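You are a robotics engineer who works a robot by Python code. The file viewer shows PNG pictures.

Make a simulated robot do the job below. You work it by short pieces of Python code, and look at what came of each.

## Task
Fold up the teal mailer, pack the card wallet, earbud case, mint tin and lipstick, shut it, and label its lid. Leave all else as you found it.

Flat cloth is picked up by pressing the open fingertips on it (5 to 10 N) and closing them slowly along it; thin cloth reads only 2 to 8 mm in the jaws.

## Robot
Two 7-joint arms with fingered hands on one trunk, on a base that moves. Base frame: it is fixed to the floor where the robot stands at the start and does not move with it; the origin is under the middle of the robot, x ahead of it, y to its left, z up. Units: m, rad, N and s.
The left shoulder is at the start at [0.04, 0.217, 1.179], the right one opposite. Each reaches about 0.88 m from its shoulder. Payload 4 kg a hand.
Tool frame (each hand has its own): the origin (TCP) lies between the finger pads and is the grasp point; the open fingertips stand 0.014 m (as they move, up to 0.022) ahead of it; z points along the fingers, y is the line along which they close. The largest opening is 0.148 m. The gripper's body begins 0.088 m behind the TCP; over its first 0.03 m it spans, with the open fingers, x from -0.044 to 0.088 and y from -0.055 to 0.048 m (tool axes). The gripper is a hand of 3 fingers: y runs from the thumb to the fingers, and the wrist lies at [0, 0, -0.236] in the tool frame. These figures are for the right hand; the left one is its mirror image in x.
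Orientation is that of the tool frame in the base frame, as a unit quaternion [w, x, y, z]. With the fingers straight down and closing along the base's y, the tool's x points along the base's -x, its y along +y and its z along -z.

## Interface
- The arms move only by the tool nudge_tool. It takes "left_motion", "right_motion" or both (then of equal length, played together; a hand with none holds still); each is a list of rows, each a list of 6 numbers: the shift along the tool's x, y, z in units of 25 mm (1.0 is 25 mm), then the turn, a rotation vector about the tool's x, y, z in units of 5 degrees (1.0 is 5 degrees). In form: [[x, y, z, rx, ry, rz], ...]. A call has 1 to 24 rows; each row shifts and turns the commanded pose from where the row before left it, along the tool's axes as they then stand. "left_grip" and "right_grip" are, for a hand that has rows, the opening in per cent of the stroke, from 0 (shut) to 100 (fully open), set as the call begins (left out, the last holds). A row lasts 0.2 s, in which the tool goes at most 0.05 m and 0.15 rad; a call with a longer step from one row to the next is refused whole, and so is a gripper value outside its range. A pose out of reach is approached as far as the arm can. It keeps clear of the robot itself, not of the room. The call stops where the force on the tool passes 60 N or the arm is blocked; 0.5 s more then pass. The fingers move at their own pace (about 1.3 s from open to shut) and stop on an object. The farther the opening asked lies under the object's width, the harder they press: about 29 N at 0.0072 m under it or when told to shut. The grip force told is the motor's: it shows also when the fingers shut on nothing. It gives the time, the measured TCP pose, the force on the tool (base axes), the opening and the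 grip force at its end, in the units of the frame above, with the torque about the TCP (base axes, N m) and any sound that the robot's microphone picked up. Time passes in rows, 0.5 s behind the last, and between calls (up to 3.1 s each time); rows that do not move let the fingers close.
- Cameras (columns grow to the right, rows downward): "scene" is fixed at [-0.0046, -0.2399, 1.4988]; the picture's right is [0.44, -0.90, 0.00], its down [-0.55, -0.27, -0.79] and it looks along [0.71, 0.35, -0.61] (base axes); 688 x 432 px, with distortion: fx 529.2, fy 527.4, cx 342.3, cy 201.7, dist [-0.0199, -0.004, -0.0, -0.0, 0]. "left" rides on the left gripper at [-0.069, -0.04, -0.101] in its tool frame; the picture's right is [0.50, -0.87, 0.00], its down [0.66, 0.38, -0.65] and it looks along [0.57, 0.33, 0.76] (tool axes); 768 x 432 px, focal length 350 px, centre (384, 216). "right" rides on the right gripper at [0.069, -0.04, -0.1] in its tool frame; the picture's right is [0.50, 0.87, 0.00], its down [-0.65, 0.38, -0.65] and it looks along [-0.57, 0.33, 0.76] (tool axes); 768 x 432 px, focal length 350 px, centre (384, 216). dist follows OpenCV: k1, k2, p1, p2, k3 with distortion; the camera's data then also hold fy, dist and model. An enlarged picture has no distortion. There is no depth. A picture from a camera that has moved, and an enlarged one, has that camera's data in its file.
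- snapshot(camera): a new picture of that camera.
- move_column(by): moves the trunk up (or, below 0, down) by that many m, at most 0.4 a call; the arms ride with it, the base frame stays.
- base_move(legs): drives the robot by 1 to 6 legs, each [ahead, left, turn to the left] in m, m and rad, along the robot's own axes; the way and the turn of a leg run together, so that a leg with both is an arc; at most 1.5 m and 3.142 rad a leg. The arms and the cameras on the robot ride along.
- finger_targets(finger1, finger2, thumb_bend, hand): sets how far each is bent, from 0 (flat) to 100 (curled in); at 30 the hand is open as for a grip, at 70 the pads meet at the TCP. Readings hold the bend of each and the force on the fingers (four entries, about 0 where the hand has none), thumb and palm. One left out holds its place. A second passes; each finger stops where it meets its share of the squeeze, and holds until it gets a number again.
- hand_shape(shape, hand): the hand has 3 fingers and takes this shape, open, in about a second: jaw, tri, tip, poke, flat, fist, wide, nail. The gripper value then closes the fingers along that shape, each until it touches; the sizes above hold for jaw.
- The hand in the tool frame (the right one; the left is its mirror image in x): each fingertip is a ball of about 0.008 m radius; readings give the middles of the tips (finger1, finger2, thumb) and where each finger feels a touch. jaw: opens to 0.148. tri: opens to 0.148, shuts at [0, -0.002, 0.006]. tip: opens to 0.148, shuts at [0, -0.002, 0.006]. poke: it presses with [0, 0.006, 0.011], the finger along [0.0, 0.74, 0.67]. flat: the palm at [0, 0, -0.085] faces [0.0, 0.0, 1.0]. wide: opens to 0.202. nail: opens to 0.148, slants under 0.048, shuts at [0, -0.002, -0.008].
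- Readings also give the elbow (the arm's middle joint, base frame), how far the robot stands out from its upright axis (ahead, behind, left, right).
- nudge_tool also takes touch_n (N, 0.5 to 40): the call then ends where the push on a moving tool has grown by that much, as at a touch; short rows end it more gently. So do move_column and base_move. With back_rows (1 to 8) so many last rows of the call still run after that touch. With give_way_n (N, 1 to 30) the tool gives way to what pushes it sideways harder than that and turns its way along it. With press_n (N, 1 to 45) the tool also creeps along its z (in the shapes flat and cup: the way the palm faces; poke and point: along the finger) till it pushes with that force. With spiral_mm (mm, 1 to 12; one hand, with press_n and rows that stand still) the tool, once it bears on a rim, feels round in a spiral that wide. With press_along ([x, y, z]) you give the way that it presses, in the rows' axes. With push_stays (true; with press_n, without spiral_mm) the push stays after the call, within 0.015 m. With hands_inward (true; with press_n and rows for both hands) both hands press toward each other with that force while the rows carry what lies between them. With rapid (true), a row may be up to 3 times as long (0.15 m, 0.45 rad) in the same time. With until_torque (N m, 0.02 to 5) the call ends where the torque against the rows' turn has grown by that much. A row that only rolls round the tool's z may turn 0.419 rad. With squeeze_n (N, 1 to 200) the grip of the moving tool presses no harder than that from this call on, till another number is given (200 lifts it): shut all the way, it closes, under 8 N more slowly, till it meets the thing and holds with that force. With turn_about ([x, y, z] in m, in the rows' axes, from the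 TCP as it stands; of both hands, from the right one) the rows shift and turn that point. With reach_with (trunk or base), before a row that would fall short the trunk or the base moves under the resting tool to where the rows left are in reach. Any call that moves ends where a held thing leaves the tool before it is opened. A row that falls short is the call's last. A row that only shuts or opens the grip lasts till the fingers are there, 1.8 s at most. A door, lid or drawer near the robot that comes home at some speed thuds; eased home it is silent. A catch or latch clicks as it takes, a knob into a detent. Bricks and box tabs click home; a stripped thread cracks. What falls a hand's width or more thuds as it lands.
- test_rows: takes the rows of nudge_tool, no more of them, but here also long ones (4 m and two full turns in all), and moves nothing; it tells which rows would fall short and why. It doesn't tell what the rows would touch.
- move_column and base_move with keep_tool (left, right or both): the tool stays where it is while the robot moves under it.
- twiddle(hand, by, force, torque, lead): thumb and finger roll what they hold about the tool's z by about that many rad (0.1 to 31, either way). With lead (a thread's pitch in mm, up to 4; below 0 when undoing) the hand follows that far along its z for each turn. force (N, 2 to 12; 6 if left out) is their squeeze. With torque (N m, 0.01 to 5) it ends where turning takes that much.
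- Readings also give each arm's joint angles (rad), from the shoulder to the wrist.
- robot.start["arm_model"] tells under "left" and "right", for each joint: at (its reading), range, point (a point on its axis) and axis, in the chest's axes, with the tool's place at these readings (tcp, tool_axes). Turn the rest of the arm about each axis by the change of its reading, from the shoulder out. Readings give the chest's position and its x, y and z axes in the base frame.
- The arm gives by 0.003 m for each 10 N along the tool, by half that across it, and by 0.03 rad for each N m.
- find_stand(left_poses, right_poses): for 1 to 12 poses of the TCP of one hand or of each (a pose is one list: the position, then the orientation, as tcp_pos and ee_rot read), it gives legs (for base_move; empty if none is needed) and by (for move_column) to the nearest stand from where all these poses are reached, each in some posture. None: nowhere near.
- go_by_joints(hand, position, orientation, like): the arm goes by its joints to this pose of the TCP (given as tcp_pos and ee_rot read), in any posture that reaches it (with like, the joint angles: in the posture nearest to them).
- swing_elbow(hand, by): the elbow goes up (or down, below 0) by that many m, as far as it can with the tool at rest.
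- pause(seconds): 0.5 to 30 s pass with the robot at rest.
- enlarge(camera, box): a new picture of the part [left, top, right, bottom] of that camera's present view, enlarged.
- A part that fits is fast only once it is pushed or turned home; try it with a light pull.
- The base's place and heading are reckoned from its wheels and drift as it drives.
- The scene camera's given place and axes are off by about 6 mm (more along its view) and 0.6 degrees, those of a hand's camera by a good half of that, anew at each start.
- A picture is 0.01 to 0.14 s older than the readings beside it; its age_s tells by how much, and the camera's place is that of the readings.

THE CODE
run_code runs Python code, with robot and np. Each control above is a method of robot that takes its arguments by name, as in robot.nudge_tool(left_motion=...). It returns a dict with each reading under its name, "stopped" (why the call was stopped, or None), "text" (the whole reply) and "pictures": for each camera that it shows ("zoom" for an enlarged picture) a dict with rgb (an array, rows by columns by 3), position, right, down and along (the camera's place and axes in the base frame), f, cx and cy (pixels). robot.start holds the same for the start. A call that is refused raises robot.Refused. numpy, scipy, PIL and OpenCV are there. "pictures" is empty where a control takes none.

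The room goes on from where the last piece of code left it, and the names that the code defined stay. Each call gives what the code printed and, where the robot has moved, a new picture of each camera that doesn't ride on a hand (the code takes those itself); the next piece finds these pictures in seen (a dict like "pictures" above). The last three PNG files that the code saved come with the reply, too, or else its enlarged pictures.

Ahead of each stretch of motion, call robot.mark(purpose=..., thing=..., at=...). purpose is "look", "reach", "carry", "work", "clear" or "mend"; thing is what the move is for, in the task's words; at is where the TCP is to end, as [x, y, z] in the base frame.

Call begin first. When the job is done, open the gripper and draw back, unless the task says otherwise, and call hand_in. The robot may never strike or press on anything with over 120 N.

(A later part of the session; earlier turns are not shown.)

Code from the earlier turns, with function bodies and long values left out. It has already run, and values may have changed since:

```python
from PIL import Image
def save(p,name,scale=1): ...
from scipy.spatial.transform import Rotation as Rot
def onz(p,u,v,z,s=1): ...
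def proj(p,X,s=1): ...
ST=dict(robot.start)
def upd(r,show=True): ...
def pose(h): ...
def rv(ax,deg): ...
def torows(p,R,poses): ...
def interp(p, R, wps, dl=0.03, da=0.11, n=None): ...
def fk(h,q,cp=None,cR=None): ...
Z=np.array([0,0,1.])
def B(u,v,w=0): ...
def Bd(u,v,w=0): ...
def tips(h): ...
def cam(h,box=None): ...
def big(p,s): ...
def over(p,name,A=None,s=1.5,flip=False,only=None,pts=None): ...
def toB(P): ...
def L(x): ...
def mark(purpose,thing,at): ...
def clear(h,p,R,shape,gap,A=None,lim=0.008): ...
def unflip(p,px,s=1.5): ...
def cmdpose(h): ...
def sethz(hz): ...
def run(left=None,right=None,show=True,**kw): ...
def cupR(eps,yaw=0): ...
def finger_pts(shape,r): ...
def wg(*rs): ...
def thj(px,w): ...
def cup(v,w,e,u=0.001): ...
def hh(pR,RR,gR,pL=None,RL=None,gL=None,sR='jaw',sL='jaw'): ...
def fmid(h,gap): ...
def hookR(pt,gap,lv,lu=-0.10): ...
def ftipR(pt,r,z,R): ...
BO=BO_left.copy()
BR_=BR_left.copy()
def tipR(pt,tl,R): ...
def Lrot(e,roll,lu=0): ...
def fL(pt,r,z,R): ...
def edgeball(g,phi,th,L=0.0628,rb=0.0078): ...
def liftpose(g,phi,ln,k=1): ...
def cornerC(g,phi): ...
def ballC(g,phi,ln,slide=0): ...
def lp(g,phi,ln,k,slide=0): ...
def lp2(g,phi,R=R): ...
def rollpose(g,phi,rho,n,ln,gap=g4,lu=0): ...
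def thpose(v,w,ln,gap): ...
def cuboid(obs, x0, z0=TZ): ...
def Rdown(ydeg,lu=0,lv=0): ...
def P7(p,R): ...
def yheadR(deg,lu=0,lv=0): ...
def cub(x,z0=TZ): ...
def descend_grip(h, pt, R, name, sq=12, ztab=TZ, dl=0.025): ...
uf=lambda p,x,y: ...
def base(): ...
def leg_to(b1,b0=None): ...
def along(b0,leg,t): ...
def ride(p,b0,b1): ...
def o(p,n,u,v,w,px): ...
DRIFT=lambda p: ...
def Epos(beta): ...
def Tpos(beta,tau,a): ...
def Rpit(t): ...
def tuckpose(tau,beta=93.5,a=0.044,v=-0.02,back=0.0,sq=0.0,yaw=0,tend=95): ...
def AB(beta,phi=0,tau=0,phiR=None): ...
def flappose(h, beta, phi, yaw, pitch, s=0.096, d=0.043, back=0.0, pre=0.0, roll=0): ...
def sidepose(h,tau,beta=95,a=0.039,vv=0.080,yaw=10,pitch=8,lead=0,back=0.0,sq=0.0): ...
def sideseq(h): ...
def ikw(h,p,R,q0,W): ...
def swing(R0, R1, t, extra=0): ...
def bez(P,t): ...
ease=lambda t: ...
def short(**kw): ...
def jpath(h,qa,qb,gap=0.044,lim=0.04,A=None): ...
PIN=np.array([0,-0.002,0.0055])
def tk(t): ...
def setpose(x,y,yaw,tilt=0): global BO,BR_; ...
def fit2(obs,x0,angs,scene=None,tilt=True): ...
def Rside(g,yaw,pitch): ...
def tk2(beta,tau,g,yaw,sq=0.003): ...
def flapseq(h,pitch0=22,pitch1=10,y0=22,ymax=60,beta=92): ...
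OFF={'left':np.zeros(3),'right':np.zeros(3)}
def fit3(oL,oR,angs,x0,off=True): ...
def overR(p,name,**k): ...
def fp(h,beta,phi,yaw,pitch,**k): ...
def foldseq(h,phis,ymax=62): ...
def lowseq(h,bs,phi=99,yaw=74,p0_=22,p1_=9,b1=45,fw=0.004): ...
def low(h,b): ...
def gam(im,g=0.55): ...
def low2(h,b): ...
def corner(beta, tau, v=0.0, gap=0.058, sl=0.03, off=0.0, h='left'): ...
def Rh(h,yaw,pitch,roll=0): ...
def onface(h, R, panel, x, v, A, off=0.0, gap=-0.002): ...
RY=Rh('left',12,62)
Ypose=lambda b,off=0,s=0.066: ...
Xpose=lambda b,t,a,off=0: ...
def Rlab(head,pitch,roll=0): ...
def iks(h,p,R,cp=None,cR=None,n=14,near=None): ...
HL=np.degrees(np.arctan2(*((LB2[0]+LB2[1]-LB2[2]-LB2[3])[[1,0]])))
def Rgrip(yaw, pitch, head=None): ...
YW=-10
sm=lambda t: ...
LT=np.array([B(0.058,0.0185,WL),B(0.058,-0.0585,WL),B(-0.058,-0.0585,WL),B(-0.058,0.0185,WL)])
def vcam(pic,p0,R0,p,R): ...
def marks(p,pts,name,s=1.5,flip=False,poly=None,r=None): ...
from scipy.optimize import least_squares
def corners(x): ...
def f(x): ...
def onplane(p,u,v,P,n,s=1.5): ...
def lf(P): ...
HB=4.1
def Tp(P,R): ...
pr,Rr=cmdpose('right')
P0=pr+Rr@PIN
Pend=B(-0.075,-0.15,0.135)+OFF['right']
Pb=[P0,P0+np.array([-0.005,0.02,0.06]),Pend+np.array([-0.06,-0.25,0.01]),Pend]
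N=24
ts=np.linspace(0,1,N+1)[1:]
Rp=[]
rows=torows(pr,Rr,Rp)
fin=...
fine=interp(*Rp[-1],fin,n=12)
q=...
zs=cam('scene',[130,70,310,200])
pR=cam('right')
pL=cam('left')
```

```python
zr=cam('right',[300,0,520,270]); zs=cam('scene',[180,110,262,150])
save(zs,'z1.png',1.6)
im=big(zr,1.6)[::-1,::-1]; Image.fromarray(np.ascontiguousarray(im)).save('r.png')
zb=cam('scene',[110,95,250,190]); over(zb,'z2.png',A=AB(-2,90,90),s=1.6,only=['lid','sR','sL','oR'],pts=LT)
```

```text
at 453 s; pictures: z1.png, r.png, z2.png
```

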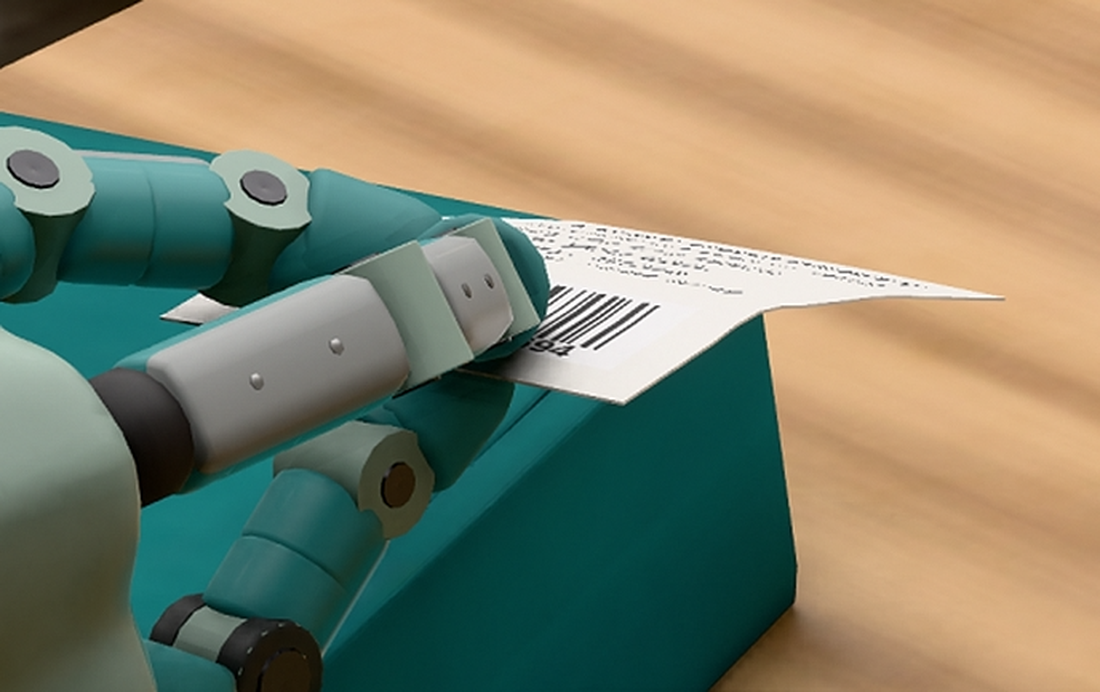

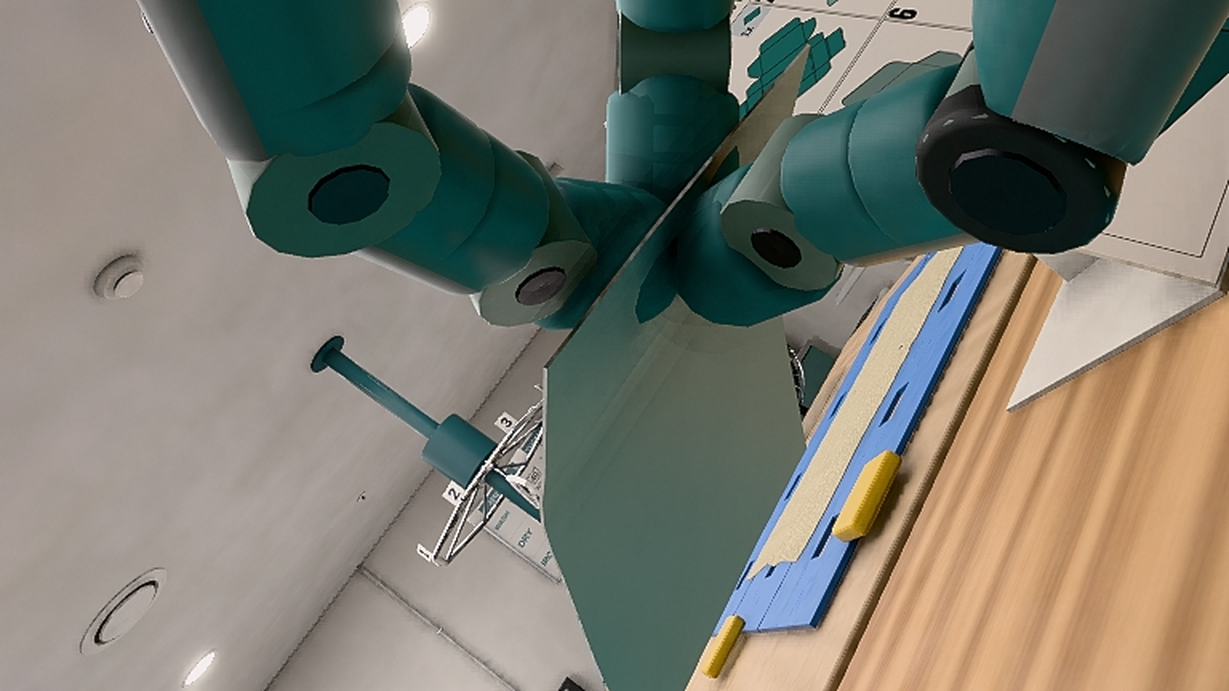

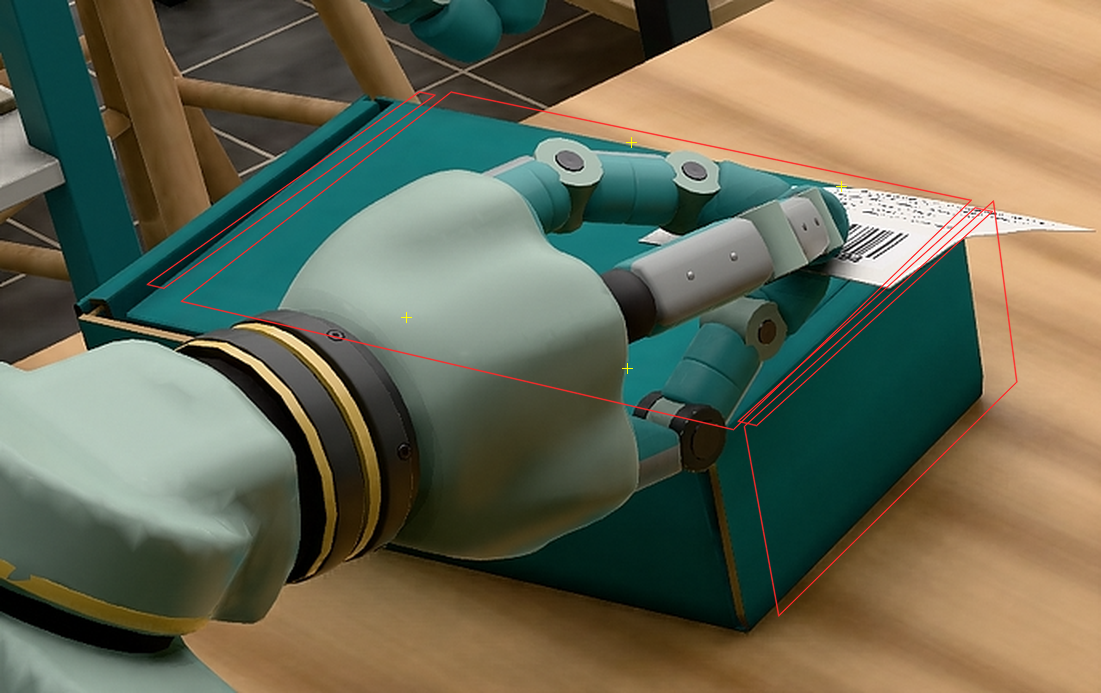

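```python
pm,Rm=pose('right'); Pn=pm+Rm@PIN
LW,LL=0.0765,0.1155
def labpts(x,Pn,Rm):
    # x: near-edge middle (3, label frame rel. pinch), yaw,pitch,roll, two bends -> 4 stations x (left,right)
    Rl=Rm@Rgrip(YW,0,0).T   # nominal label frame
    R=Rl@rv(Z,x[3])@rv([0,1,0],x[4])@rv([1,0,0],x[5]); c=Pn+Rl@np.array(x[:3]); out=[]
    for k in range(4):
        out.append([c+R[:,1]*LW/2,c-R[:,1]*LW/2])
        if k<3:
            if k>0: R=R@rv([0,1,0],x[5+k])
            c=c+R[:,0]*LL/3
    return np.array(out)
oR_=[((0,0),(545,368)),((0,1),(808,45)),((3,1),(807,450))]
oS_=[((0,0),(162,318)),((0,1),(624,403)),((1,1),(753,313)),((2,1),(890,297)),((3,1),(1004,298))]
def segd(p,A,Bq,px,s):
    a,b=proj(p,np.array([A,Bq]),s); d=(b-a)/np.linalg.norm(b-a); e=np.array(px)-a; return d[0]*e[1]-d[1]*e[0]
def f(x):
    Q=labpts(x,Pn,Rm); r=[]
    for ij,px in oR_: r+=list(proj(zr,Q[ij][None],1.6)[0]-unflip(zr,px,1.6))
    for ij,px in oS_: r+=list(0.5*(proj(zs,Q[ij][None]+x[8:11],1.6)[0]-px))
    r+=[segd(zr,Q[0,0],Q[1,0],unflip(zr,(543,490),1.6),1.6),segd(zr,Q[1,0],Q[2,0],unflip(zr,(575,612),1.6),1.6),segd(zr,Q[1,0],Q[2,0],unflip(zr,(606,688),1.6),1.6),segd(zr,Q[3,0],Q[3,1],unflip(zr,(687,688),1.6),1.6)]
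    return np.r_[r,x[8:11]/0.005]
s=least_squares(f,[-0.012,0,0,0,0,0,15,5,0,0,0],x_scale=[.001]*3+[1]*5+[.001]*3); XL=s.x.copy(); print(XL.round(4),s.fun.round(1))
Q=labpts(XL,Pn,Rm); print(((Q-Pn)@BR_).round(4))
```

```text
[-0.0127 -0.0025  0.0005 -0.2967 -2.3147 -1.0162 17.1575  3.2291  0.0015  0.0186 -0.0047] [-1.8  0.4 -0.1  0.6  3.1 -0.9  0.1 -2.8 -4.1  0.1  2.1 -0.6 -0.7  1.4  3.   2.1 -0.3  0.1 -1.3 -1.1  0.3  3.7 -0.9]
[[[-0.0125  0.0357  0.0021]
  [-0.0124 -0.0407  0.0034]]

 [[ 0.0257  0.0357 -0.0032]
  [ 0.0257 -0.0408 -0.0019]]

 [[ 0.0606  0.0354 -0.0195]
  [ 0.0606 -0.0411 -0.0182]]

 [[ 0.0944  0.0351 -0.0378]
  [ 0.0945 -0.0414 -0.0365]]]
at 453 s; pictures: none, as the robot has not moved
```

```python
OR=OFF['right']
Rh1=Rgrip(YW,10,HB+0.3)
Phov=B(-0.037,-0.0175,0.114)+OR
ph,Rhh=Tp(Phov,Rh1)
qa=np.array(ST['right_joint angles']); pf,Rf,_=fk('right',qa); dfk=pm-pf; print('fk err',dfk)
for like in([0.3,0.1,-1.05,2.05,-0.15,-1.7,1.45],[0.5,0.15,-1.3,2.05,0.05,-1.8,1.6]):
    qb,e=ikw('right',ph-dfk,Rhh,like,[0.002]*7); print(qb.round(2),e)
    for t in np.linspace(0,1,9):
        p,R,P=fk('right',qa+(qb-qa)*t); p=p+dfk; Q=toB(labpts(XL,p+R@PIN,R).reshape(-1,3)-OR)
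        print(' ',toB(p+R@PIN-OR).round(3),'far',Q[6].round(3),Q[7].round(3),'E',P[3].round(2),clear('right',p-OR,R,'jaw',0.0,A=AB(-2,90,90),lim=0.02),hh(p,R,0.0,gL=0.0))
```

```text
fk err [ 0.004  -0.0004 -0.0025]
[ 0.3   0.12 -1.15  2.05 -0.41 -1.7   1.55] 1.122337192766151e-05
  [-0.078 -0.149  0.136] far [ 0.017 -0.113  0.099] [ 0.017 -0.19   0.1  ] E [0.28 0.21 0.91] [] L.cam/R.f1.prox0 149
  [-0.071 -0.133  0.128] far [ 0.024 -0.098  0.091] [ 0.024 -0.175  0.091] E [0.3  0.22 0.91] [] L.th.prox0/R.f1.prox0 139
  [-0.064 -0.118  0.122] far [ 0.03  -0.082  0.084] [ 0.03  -0.159  0.084] E [0.31 0.23 0.91] [] L.th.prox0/R.f1.prox0 123
  [-0.058 -0.101  0.118] far [ 0.035 -0.066  0.079] [ 0.035 -0.142  0.078] E [0.32 0.24 0.91] [] L.th.prox0/R.f1.prox0 107
  [-0.053 -0.085  0.114] far [ 0.041 -0.049  0.075] [ 0.04  -0.126  0.075] E [0.33 0.25 0.91] [] L.th.prox0/R.f1.prox0 91
  [-0.048 -0.068  0.112] far [ 0.045 -0.032  0.073] [ 0.045 -0.109  0.073] E [0.34 0.26 0.91] ['front/th.mid 20'] L.th.prox0/R.f1.prox0 77
  [-0.044 -0.051  0.112] far [ 0.05  -0.016  0.073] [ 0.05  -0.092  0.073] E [0.35 0.27 0.91] ['front/th.mid 17'] L.th.prox0/R.f1.prox0 63
  [-0.04  -0.034  0.112] far [0.054 0.001 0.074] [ 0.054 -0.075  0.075] E [0.36 0.29 0.91] ['front/th.mid 15'] L.th.prox0/R.f1.mid 52
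  [-0.037 -0.018  0.114] far [0.058 0.018 0.077] [ 0.058 -0.059  0.078] E [0.38 0.3  0.91] ['front/th.prox0 15'] L.th.prox0/R.f1.mid 41
[ 0.45  0.17 -1.31  2.05 -0.25 -1.91  1.76] 1.1293104137542902e-05
  [-0.078 -0.149  0.136] far [ 0.017 -0.113  0.099] [ 0.017 -0.19   0.1  ] E [0.28 0.21 0.91] [] L.cam/R.f1.prox0 149
  [-0.07  -0.13   0.128] far [ 0.024 -0.094  0.09 ] [ 0.024 -0.171  0.089] E [0.3  0.22 0.91] [] L.th.prox0/R.f1.prox0 136
  [-0.063 -0.112  0.121] far [ 0.03  -0.075  0.082] [ 0.03  -0.152  0.081] E [0.32 0.23 0.91] [] L.th.prox0/R.f1.prox0 118
  [-0.057 -0.094  0.116] far [ 0.035 -0.057  0.077] [ 0.036 -0.133  0.074] E [0.33 0.24 0.91] [] L.th.prox0/R.f1.prox0 101
  [-0.052 -0.077  0.113] far [ 0.04  -0.039  0.073] [ 0.041 -0.116  0.071] E [0.35 0.24 0.92] [] L.th.prox0/R.f1.prox0 86
  [-0.048 -0.061  0.111] far [ 0.045 -0.023  0.071] [ 0.046 -0.1    0.069] E [0.37 0.25 0.92] ['front/th.mid 19'] L.th.prox0/R.f1.prox0 72
  [-0.044 -0.045  0.11 ] far [ 0.049 -0.008  0.071] [ 0.05  -0.085  0.07 ] E [0.39 0.26 0.92] ['front/th.mid 17'] L.th.prox0/R.f1.prox0 60
  [-0.04  -0.031  0.112] far [0.053 0.005 0.073] [ 0.054 -0.071  0.073] E [0.4  0.27 0.93] ['front/th.mid 15'] L.th.prox0/R.f1.mid 50
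  [-0.037 -0.018  0.114] far [0.058 0.018 0.077] [ 0.058 -0.059  0.078] E [0.42 0.27 0.93] ['front/th.prox0 15'] L.th.prox0/R.f1.mid 41
at 453 s; pictures: none, as the robot has not moved
```

```python
Phov=B(-0.038,-0.0175,0.125)+OR
ph,Rhh=Tp(Phov,Rh1)
qb,e=ikw('right',ph-dfk,Rhh,[0.45,0.15,-1.25,2.05,-0.1,-1.85,1.65],[0.002]*7); print(qb.round(2))
qq=Rot.from_matrix(Rhh).as_quat(); 
mark('carry','label',ph)
r=upd(robot.go_by_joints(hand='right',position=L(ph),orientation=[float(qq[3]),float(qq[0]),float(qq[1]),float(qq[2])],like=[float(x) for x in qb]))
print(ST['right_joint angles'],ST['right_elbow'],ST['right_fingertips'],ST.get('right_touch'))
pm,Rm=pose('right'); Pn=pm+Rm@PIN; Q=labpts(XL,Pn,Rm).reshape(-1,3); print(toB(Q-OR).round(4))
zs=cam('scene',[110,85,270,190]); marks(zs,Q+XL[8:11],'z1.png',1.6)
pR=cam('right'); overR(pR,'r.png',only=['lid','front'],A=AB(-2,90,90),pts=Q-OR)
pL=cam('left'); over(pL,'l.png',flip=True,A=AB(-2,90,90),only=['lid'],pts=Q-OR)
```

```text
[ 0.43  0.16 -1.28  2.08 -0.26 -1.9   1.71]
t 454.4 stopped: None
  left [0.7837 0.5627 0.9829] F [0.2, 0.2, 0.6] T [-0.01, -0.01, 0.01] gap 0.0001 gf 12.1 ff [0.1, 0.0, 0.0, 0.0, 0.0, 0.1]
  right [0.7116 0.5108 0.9822] F [-0.9, 0.1, -0.3] T [0.01, -0.01, 0.0] gap 0.0001 gf 11.8 ff [0.0, 0.0, 0.1, 0.0, 12.5, 0.1]
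[0.424, 0.159, -1.272, 2.079, -0.269, -1.897, 1.705] [0.4136, 0.2799, 0.9308] [[0.0062, 0.0055, 0.0068], [-0.0046, 0.0051, 0.0058], [-0.0006, -0.0056, 0.0066]] [None, None, [-0.0003, -0.0011, 0.0061]]
[[-0.0516  0.0176  0.126 ]
 [-0.0515 -0.0589  0.1275]
 [-0.0134  0.0176  0.1208]
 [-0.0134 -0.0589  0.1223]
 [ 0.0215  0.0173  0.1045]
 [ 0.0215 -0.0592  0.106 ]
 [ 0.0554  0.0169  0.0863]
 [ 0.0554 -0.0596  0.0878]]
at 454 s; pictures: scene, z1.png, r.png, l.png
```

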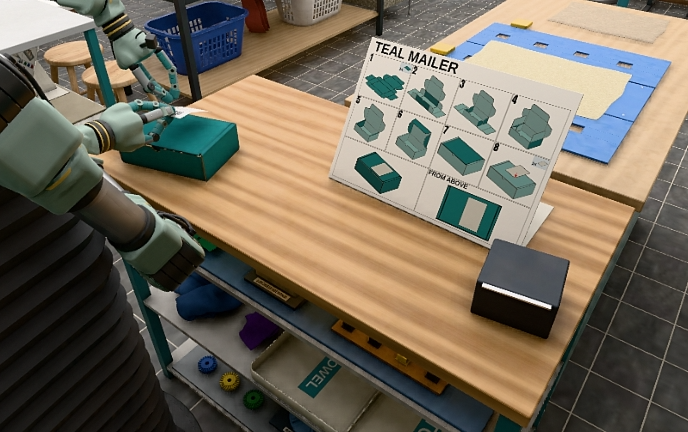

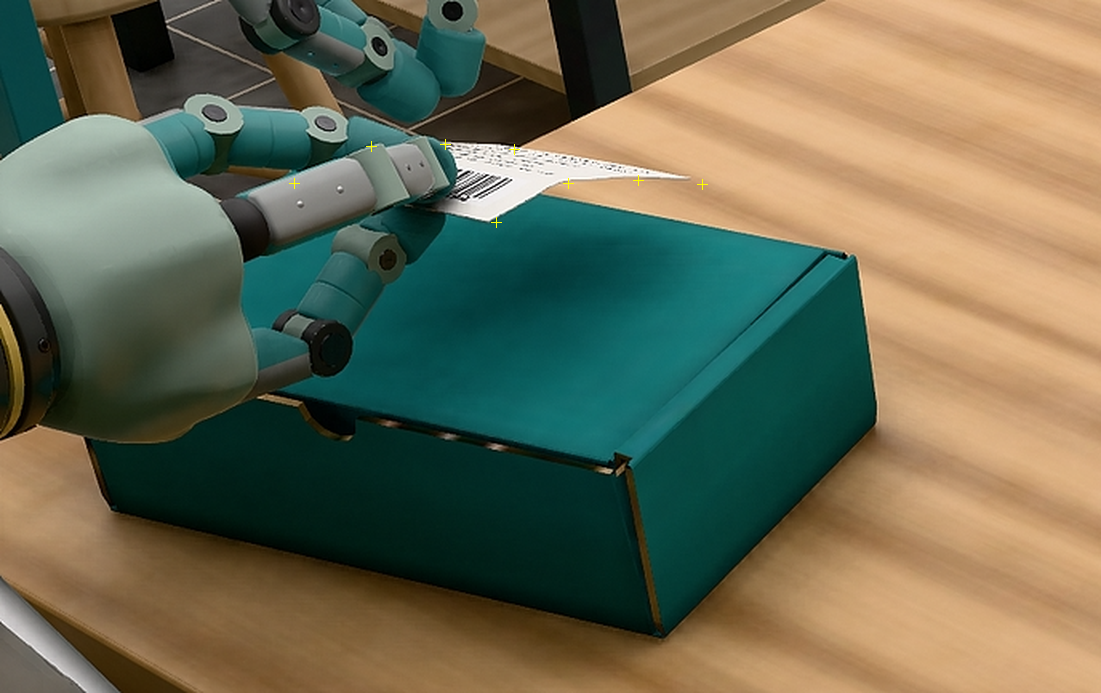

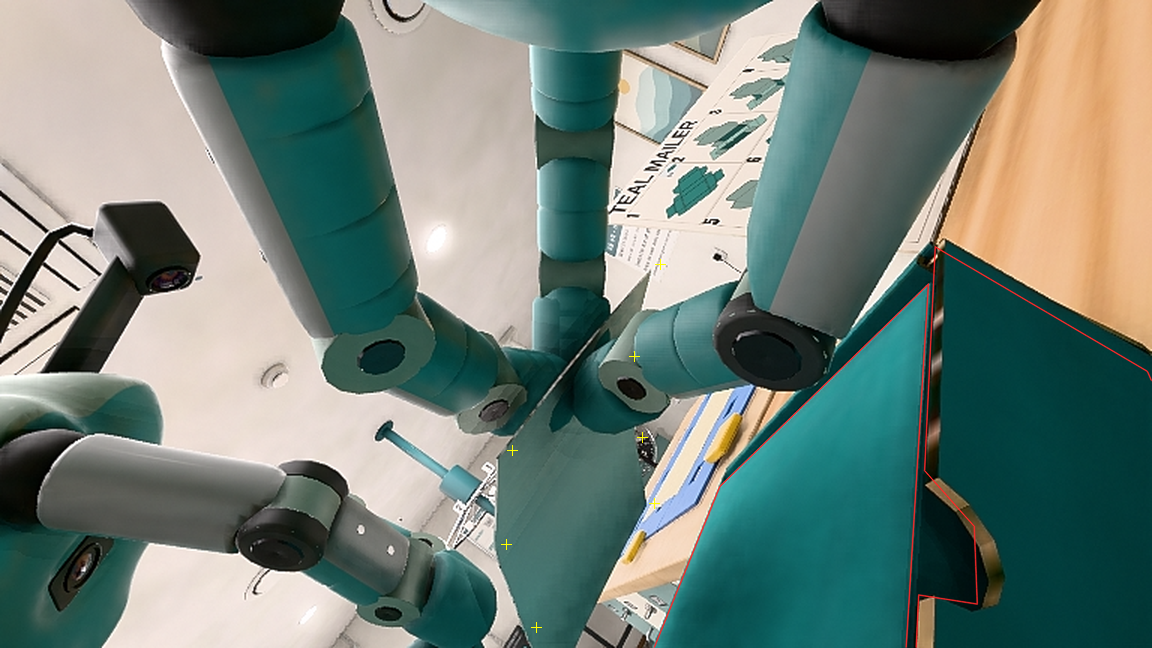

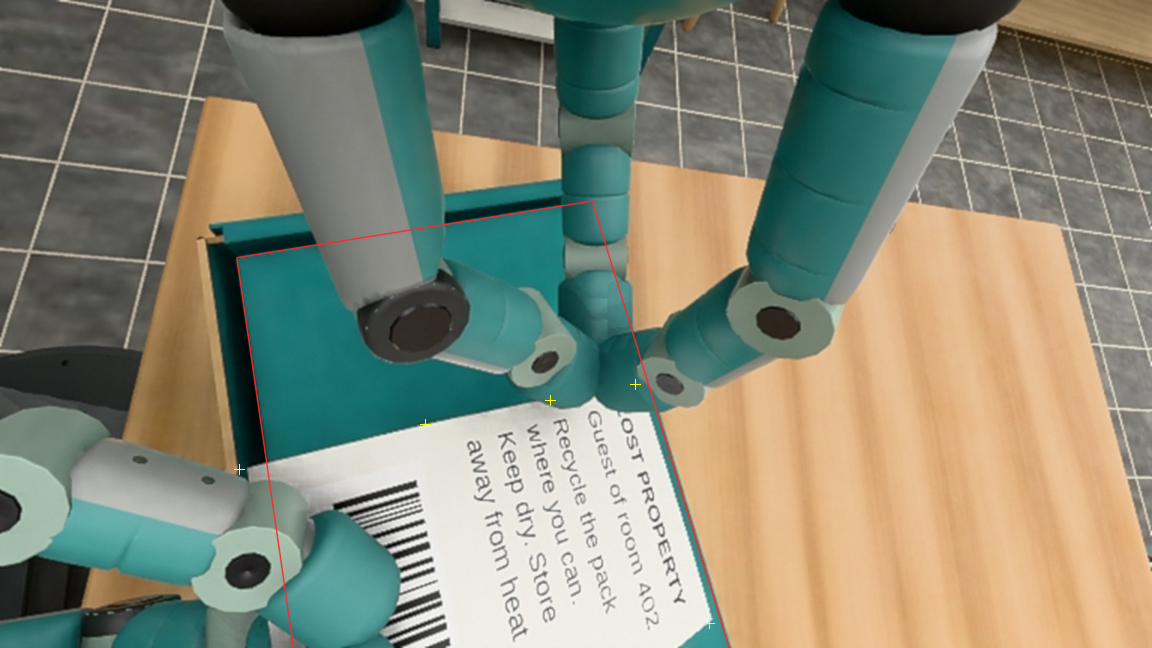

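```python
r=robot.snapshot(camera='left'); upd(r,False)
pm,Rm=pose('right'); print(pm,ph,cmdpose('right')[0]); Pn=pm+Rm@PIN; Q=labpts(XL,Pn,Rm).reshape(-1,3); print(toB(Q-OR).round(4))
pR=cam('right'); overR(pR,'r.png',only=['lid','front'],A=AB(-2,90,90),pts=Q-OR)
zl=cam('left',[250,0,640,190]); over(zl,'l.png',flip=True,A=AB(-2,90,90),only=['lid'],pts=Q-OR,s=1.6)
```

```text
[0.7116 0.5108 0.9822] [0.7127 0.5115 0.9832] [0.7124 0.5116 0.9828]
[[-0.0516  0.0176  0.126 ]
 [-0.0515 -0.0589  0.1275]
 [-0.0134  0.0176  0.1208]
 [-0.0134 -0.0589  0.1223]
 [ 0.0215  0.0173  0.1045]
 [ 0.0215 -0.0592  0.106 ]
 [ 0.0554  0.0169  0.0863]
 [ 0.0554 -0.0596  0.0878]]
at 454 s; pictures: scene, r.png, l.png
```

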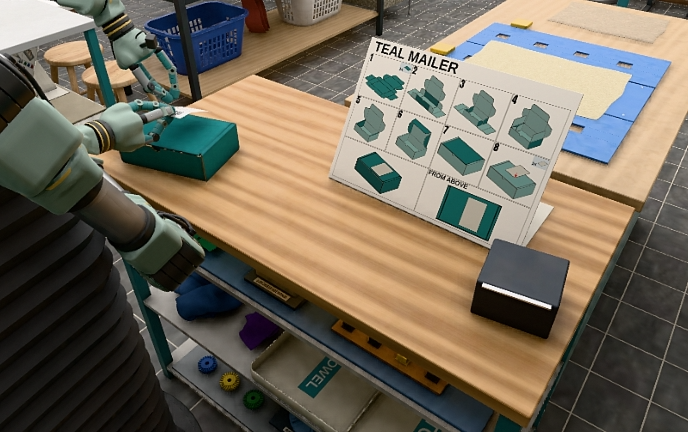

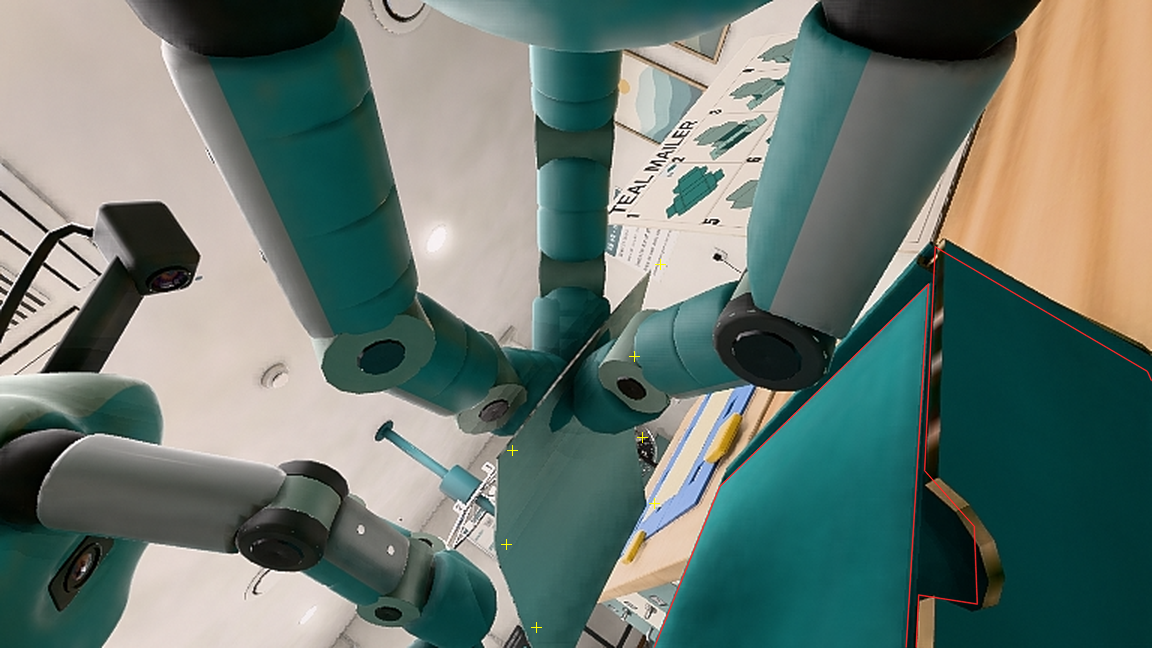

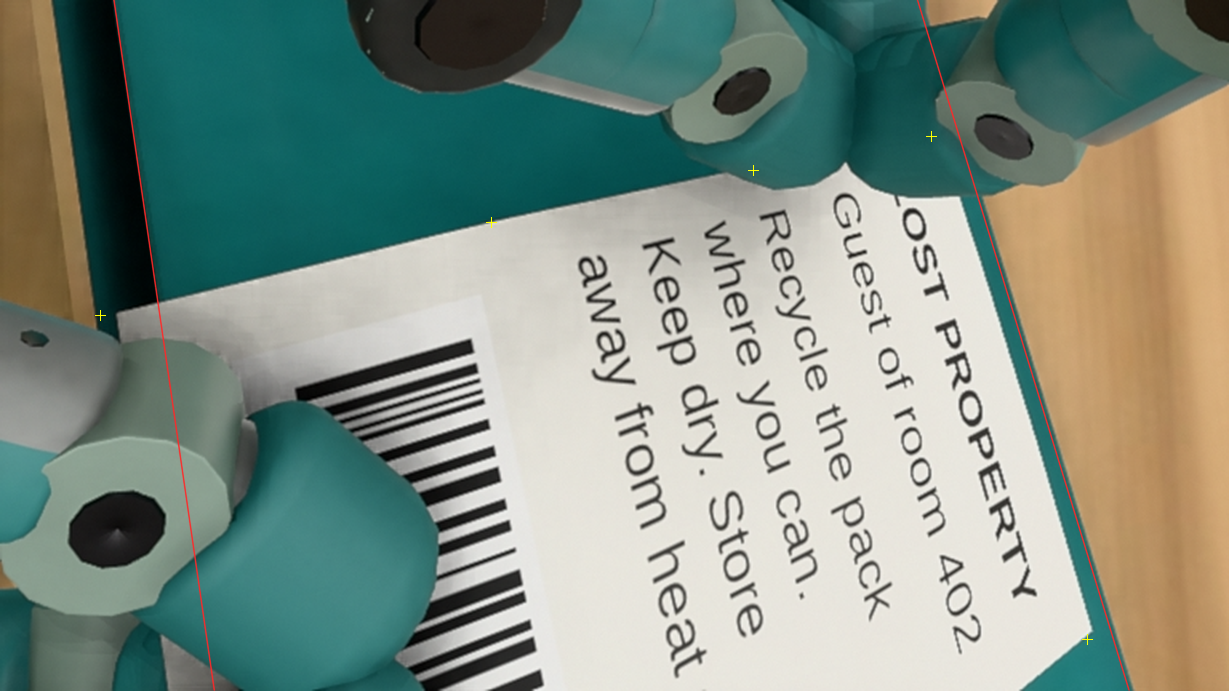

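```python
pr,Rr=cmdpose('right'); pl,Rl=cmdpose('left'); P0=pr+Rr@PIN
Rq=lambda pit: rv(Bd(1,0,0),0.8)@Rgrip(YW,pit,HB+0.3)
wp=[(P0+Bd(0.002,0.0006,-0.008),10),(P0+Bd(0.003,0.001,-0.015),10),(P0+Bd(0.003,0.001,-0.0205),10),(P0+Bd(0.0025,0.001,-0.025),13),(P0+Bd(0.0015,0.001,-0.029),17),(P0+Bd(0.0005,0.001,-0.032),21),(P0+Bd(-0.0003,0.001,-0.0345),24),(P0+Bd(-0.0005,0.001,-0.0355),25)]
Rp=[Tp(P,Rq(a)) for P,a in wp]
def Lpress(u,v,off=0,R=None): return onface('left',RY if R is None else R,'lid',0.1349+(0.0701-u),v,AB(-2,90,90),off)
pe=Lpress(0.04,-0.02,0.014)[0]; print(toB(pe),onface.who)
Lp=[(bez([pl,pl+Bd(0.006,-0.02,-0.002),pe+Bd(0,0.006,0.014),pe],t),RY) for t in np.linspace(0,1,9)[1:]]
print(short(left_motion=torows(pl,Rl,Lp),right_motion=torows(pr,Rr,Rp)))
for (p,R),(p2,R2) in zip(Rp,Lp):
    print(toB(p+R@PIN-OR).round(3),toB(p2).round(3),clear('right',p-OR,R,'jaw',0.0,A=AB(-2,90,90),lim=0.012),hh(p-OR,R,0.0,p2,R2,0.0))
```

```text
[ 0.0386 -0.0172  0.0946] f2.tip0
ok
[-0.036 -0.017  0.117] [0.03  0.017 0.128] [] L.th.prox0/R.f1.mid 34
[-0.035 -0.016  0.11 ] [0.032 0.011 0.126] ['front/th.mid 11'] L.th.mid/R.f1.tip 35
[-0.035 -0.016  0.104] [0.034 0.004 0.122] ['front/th.mid 6', 'lid/th.mid 11'] L.th.mid/R.f1.tip0 35
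[-0.036 -0.016  0.1  ] [ 0.036 -0.001  0.117] ['front/th.mid 5', 'lid/th.mid 10', 'tuck/th.mid 11'] L.th.mid/R.f1.tip0 34
[-0.037 -0.016  0.096] [ 0.037 -0.007  0.111] ['front/th.mid 5', 'lid/th.mid 10', 'tuck/th.mid 11'] L.th.mid/R.f1.tip 34
[-0.038 -0.016  0.093] [ 0.038 -0.011  0.106] ['front/th.mid 6', 'lid/th.mid 10', 'tuck/th.mid 11'] L.th.prox0/R.f1.tip 32
[-0.039 -0.016  0.09 ] [ 0.038 -0.015  0.1  ] ['front/th.mid 6', 'lid/th.mid 10', 'tuck/th.mid 11'] L.th.prox0/R.f1.tip 30
[-0.039 -0.016  0.089] [ 0.039 -0.017  0.095] ['front/th.mid 6', 'lid/th.mid0 9', 'tuck/th.mid 10'] L.th.prox0/R.f1.tip 28
at 454 s; pictures: scene
```

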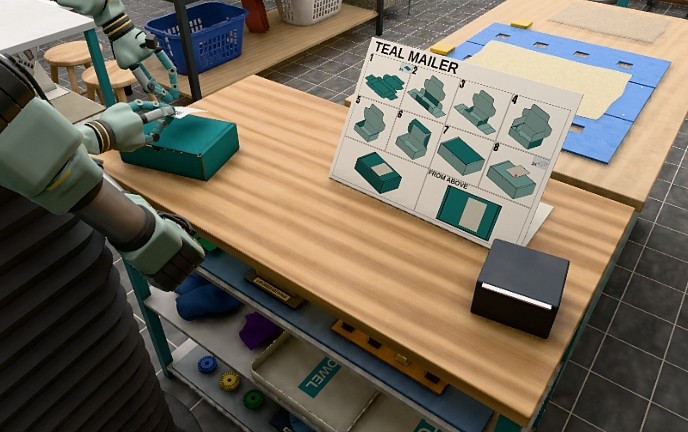

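```python
mark('carry','label',Rp[-1][0])
r=run(left=Lp,right=Rp,touch_n=3)
print(ST['right_joint angles'],ST['right_fingertips'],ST.get('right_touch'))
pm,Rm=pose('right'); Pn=pm+Rm@PIN; print(toB(Pn-OR))
LT=np.array([B(0.059,0.018,0.0657),B(0.059,-0.0585,0.0657),B(-0.0565,-0.0585,0.062),B(-0.0565,0.018,0.062)])
zs=cam('scene',[110,85,270,190]); save(zs,'z1.png',1.6)
pR=cam('right'); overR(pR,'r.png',only=['lid','front'],A=AB(-2,90,90),pts=LT)
pL=cam('left'); over(pL,'l.png',flip=True,A=AB(-2,90,90),only=['lid'],pts=LT)
```

```text
t 458.2 stopped: None
  left [0.7953 0.519  0.9481] F [0.5, 0.5, 0.6] T [-0.01, 0.0, -0.01] gap 0.0001 gf 11.9 ff [0.1, 0.1, 0.1, 0.1, 0.1, 0.0]
  right [0.7133 0.5125 0.9489] F [0.1, -0.6, 0.4] T [0.0, -0.02, 0.0] gap 0.0001 gf 11.9 ff [0.1, 0.0, 0.0, 0.1, 12.4, 0.0]
  | left joints allow a turn about the tool's z of: [4.712, -1.92]
  | right joints allow a turn about the tool's z of: [0.524, -6.283]
[0.389, 0.101, -1.134, 2.087, 0.024, -1.995, 1.59] [[0.0062, 0.0055, 0.0068], [-0.0037, 0.0051, 0.0062], [-0.0006, -0.0056, 0.0066]] [None, None, [0.0001, -0.0015, 0.0063]]
[-0.0382 -0.0165  0.0895]
at 458 s; pictures: scene, z1.png, r.png, l.png
```

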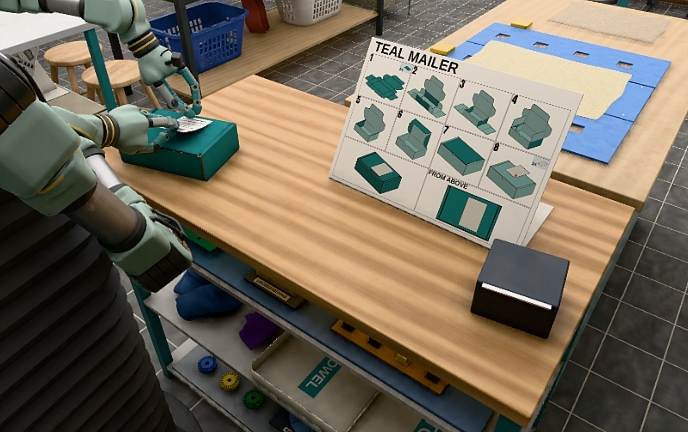

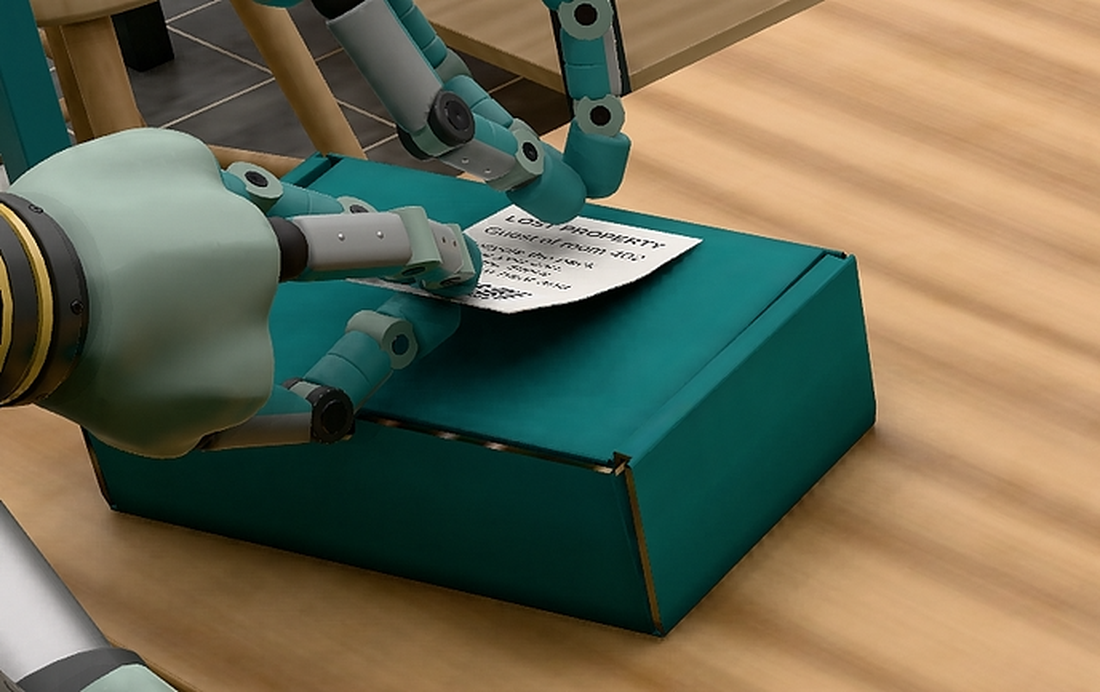

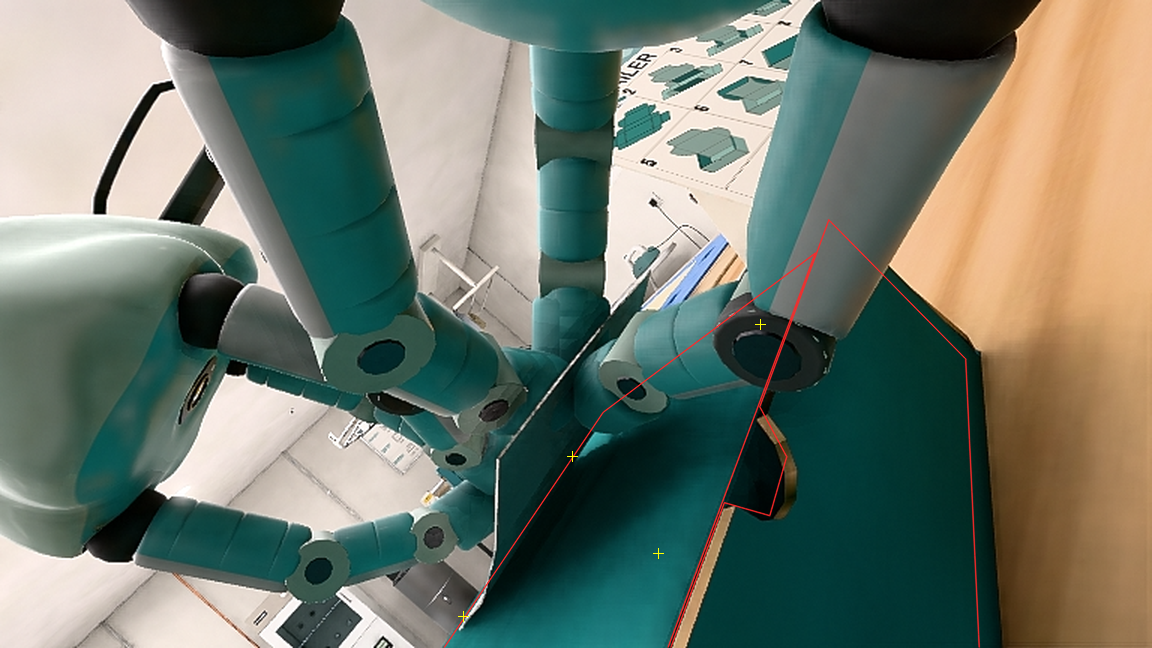

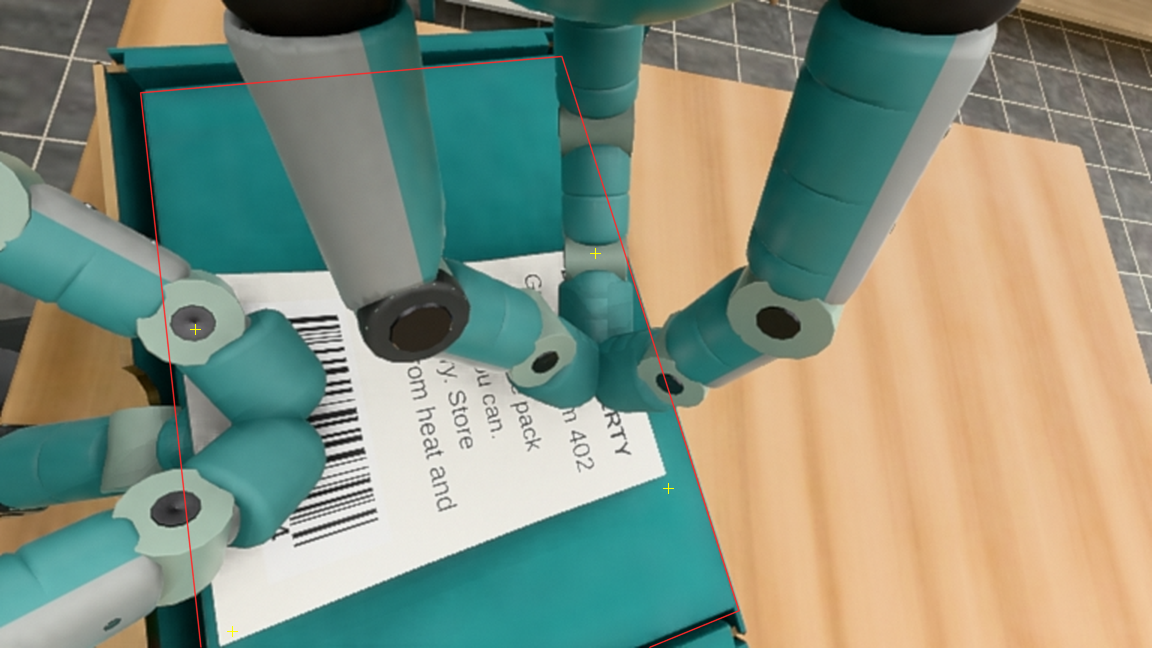

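```python
def lb(px,w,p=None): p=pL if p is None else p; return toB(onz(p,*unflip(p,px,1.5),BO[2]+w,1.5)).round(4)
print('far right',lb((665,474),0.0663),'near right',lb((220,644),0.0955),'left edge',lb((562,252),0.0672),lb((216,274),0.09))
print('lid back right',lb((739,612),0.0659),'lid front left',lb((143,91),0.0613),'left edge',lb((430,65),0.064),lb((552,53),0.0657),'back edge',lb((676,415),0.0659))
print(toB(labpts(XL,Pn,Rm)[0]-OR).round(4))
```

```text
far right [ 0.0594 -0.0545  0.0663] near right [-0.0467 -0.0558  0.0955] left edge [0.0476 0.0194 0.0672] [-0.0412  0.0198  0.09  ]
lid back right [ 0.0688 -0.0964  0.0659] lid front left [-0.0626  0.0948  0.0613] left edge [0.022  0.0956 0.064 ] [0.0657 0.0961 0.0657] back edge [ 0.0687 -0.039   0.0659]
[[-0.0499  0.0192  0.0953]
 [-0.0492 -0.0573  0.0954]]
at 458 s; pictures: none, as the robot has not moved
```

```python
pl,Rl=cmdpose('left')
Lp=[(pl+Bd(0,0,-d),Rl) for d in(0.004,0.008,0.011,0.013,0.015,0.0165,0.018,0.0195,0.021)]
mark('work','label',pl+Bd(0,0,-0.016))
r=run(left=Lp,touch_n=6)
print(toB(pose('left')[0]),toB(cmdpose('left')[0]),ST.get('left_touch'))
zs=cam('scene',[110,85,270,190]); save(zs,'z1.png',1.6)
pR=cam('right'); overR(pR,'r.png',only=[],A=AB(-2,90,90),pts=LT)
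pL=cam('left'); over(pL,'l.png',flip=True,A=AB(-2,90,90),only=['lid'],pts=LT)
```

```text
t 460.7 stopped: stopped in row 9 (left hand): the force on the tool changed by as much as was asked; the commanded pose now lies on the row's line, as far along as the tool got
  left [0.7971 0.521  0.9327] F [-0.1, -0.4, 1.9] T [0.01, 0.0, 0.0] gap 0.0001 gf 12.0 ff [0.1, 0.0, 0.0, 0.0, 0.1, 0.0]
  right [0.7132 0.5126 0.9489] F [-0.7, -0.1, -0.8] T [0.02, -0.01, 0.01] gap 0.0001 gf 11.8 ff [0.0, 0.1, 0.0, 0.0, 12.5, 0.1]
  | left joints allow a turn about the tool's z of: [4.712, -1.92]
  | stopped in row 9 (left hand): the force on the tool changed by as much as was asked; the commanded pose now lies on the row's line, as far along as the tool got
[ 0.0395 -0.0163  0.0782] [ 0.0389 -0.0171  0.0783] [None, None, [0.0036, -0.0472, -0.034]]
at 461 s; pictures: scene, z1.png, r.png, l.png
```

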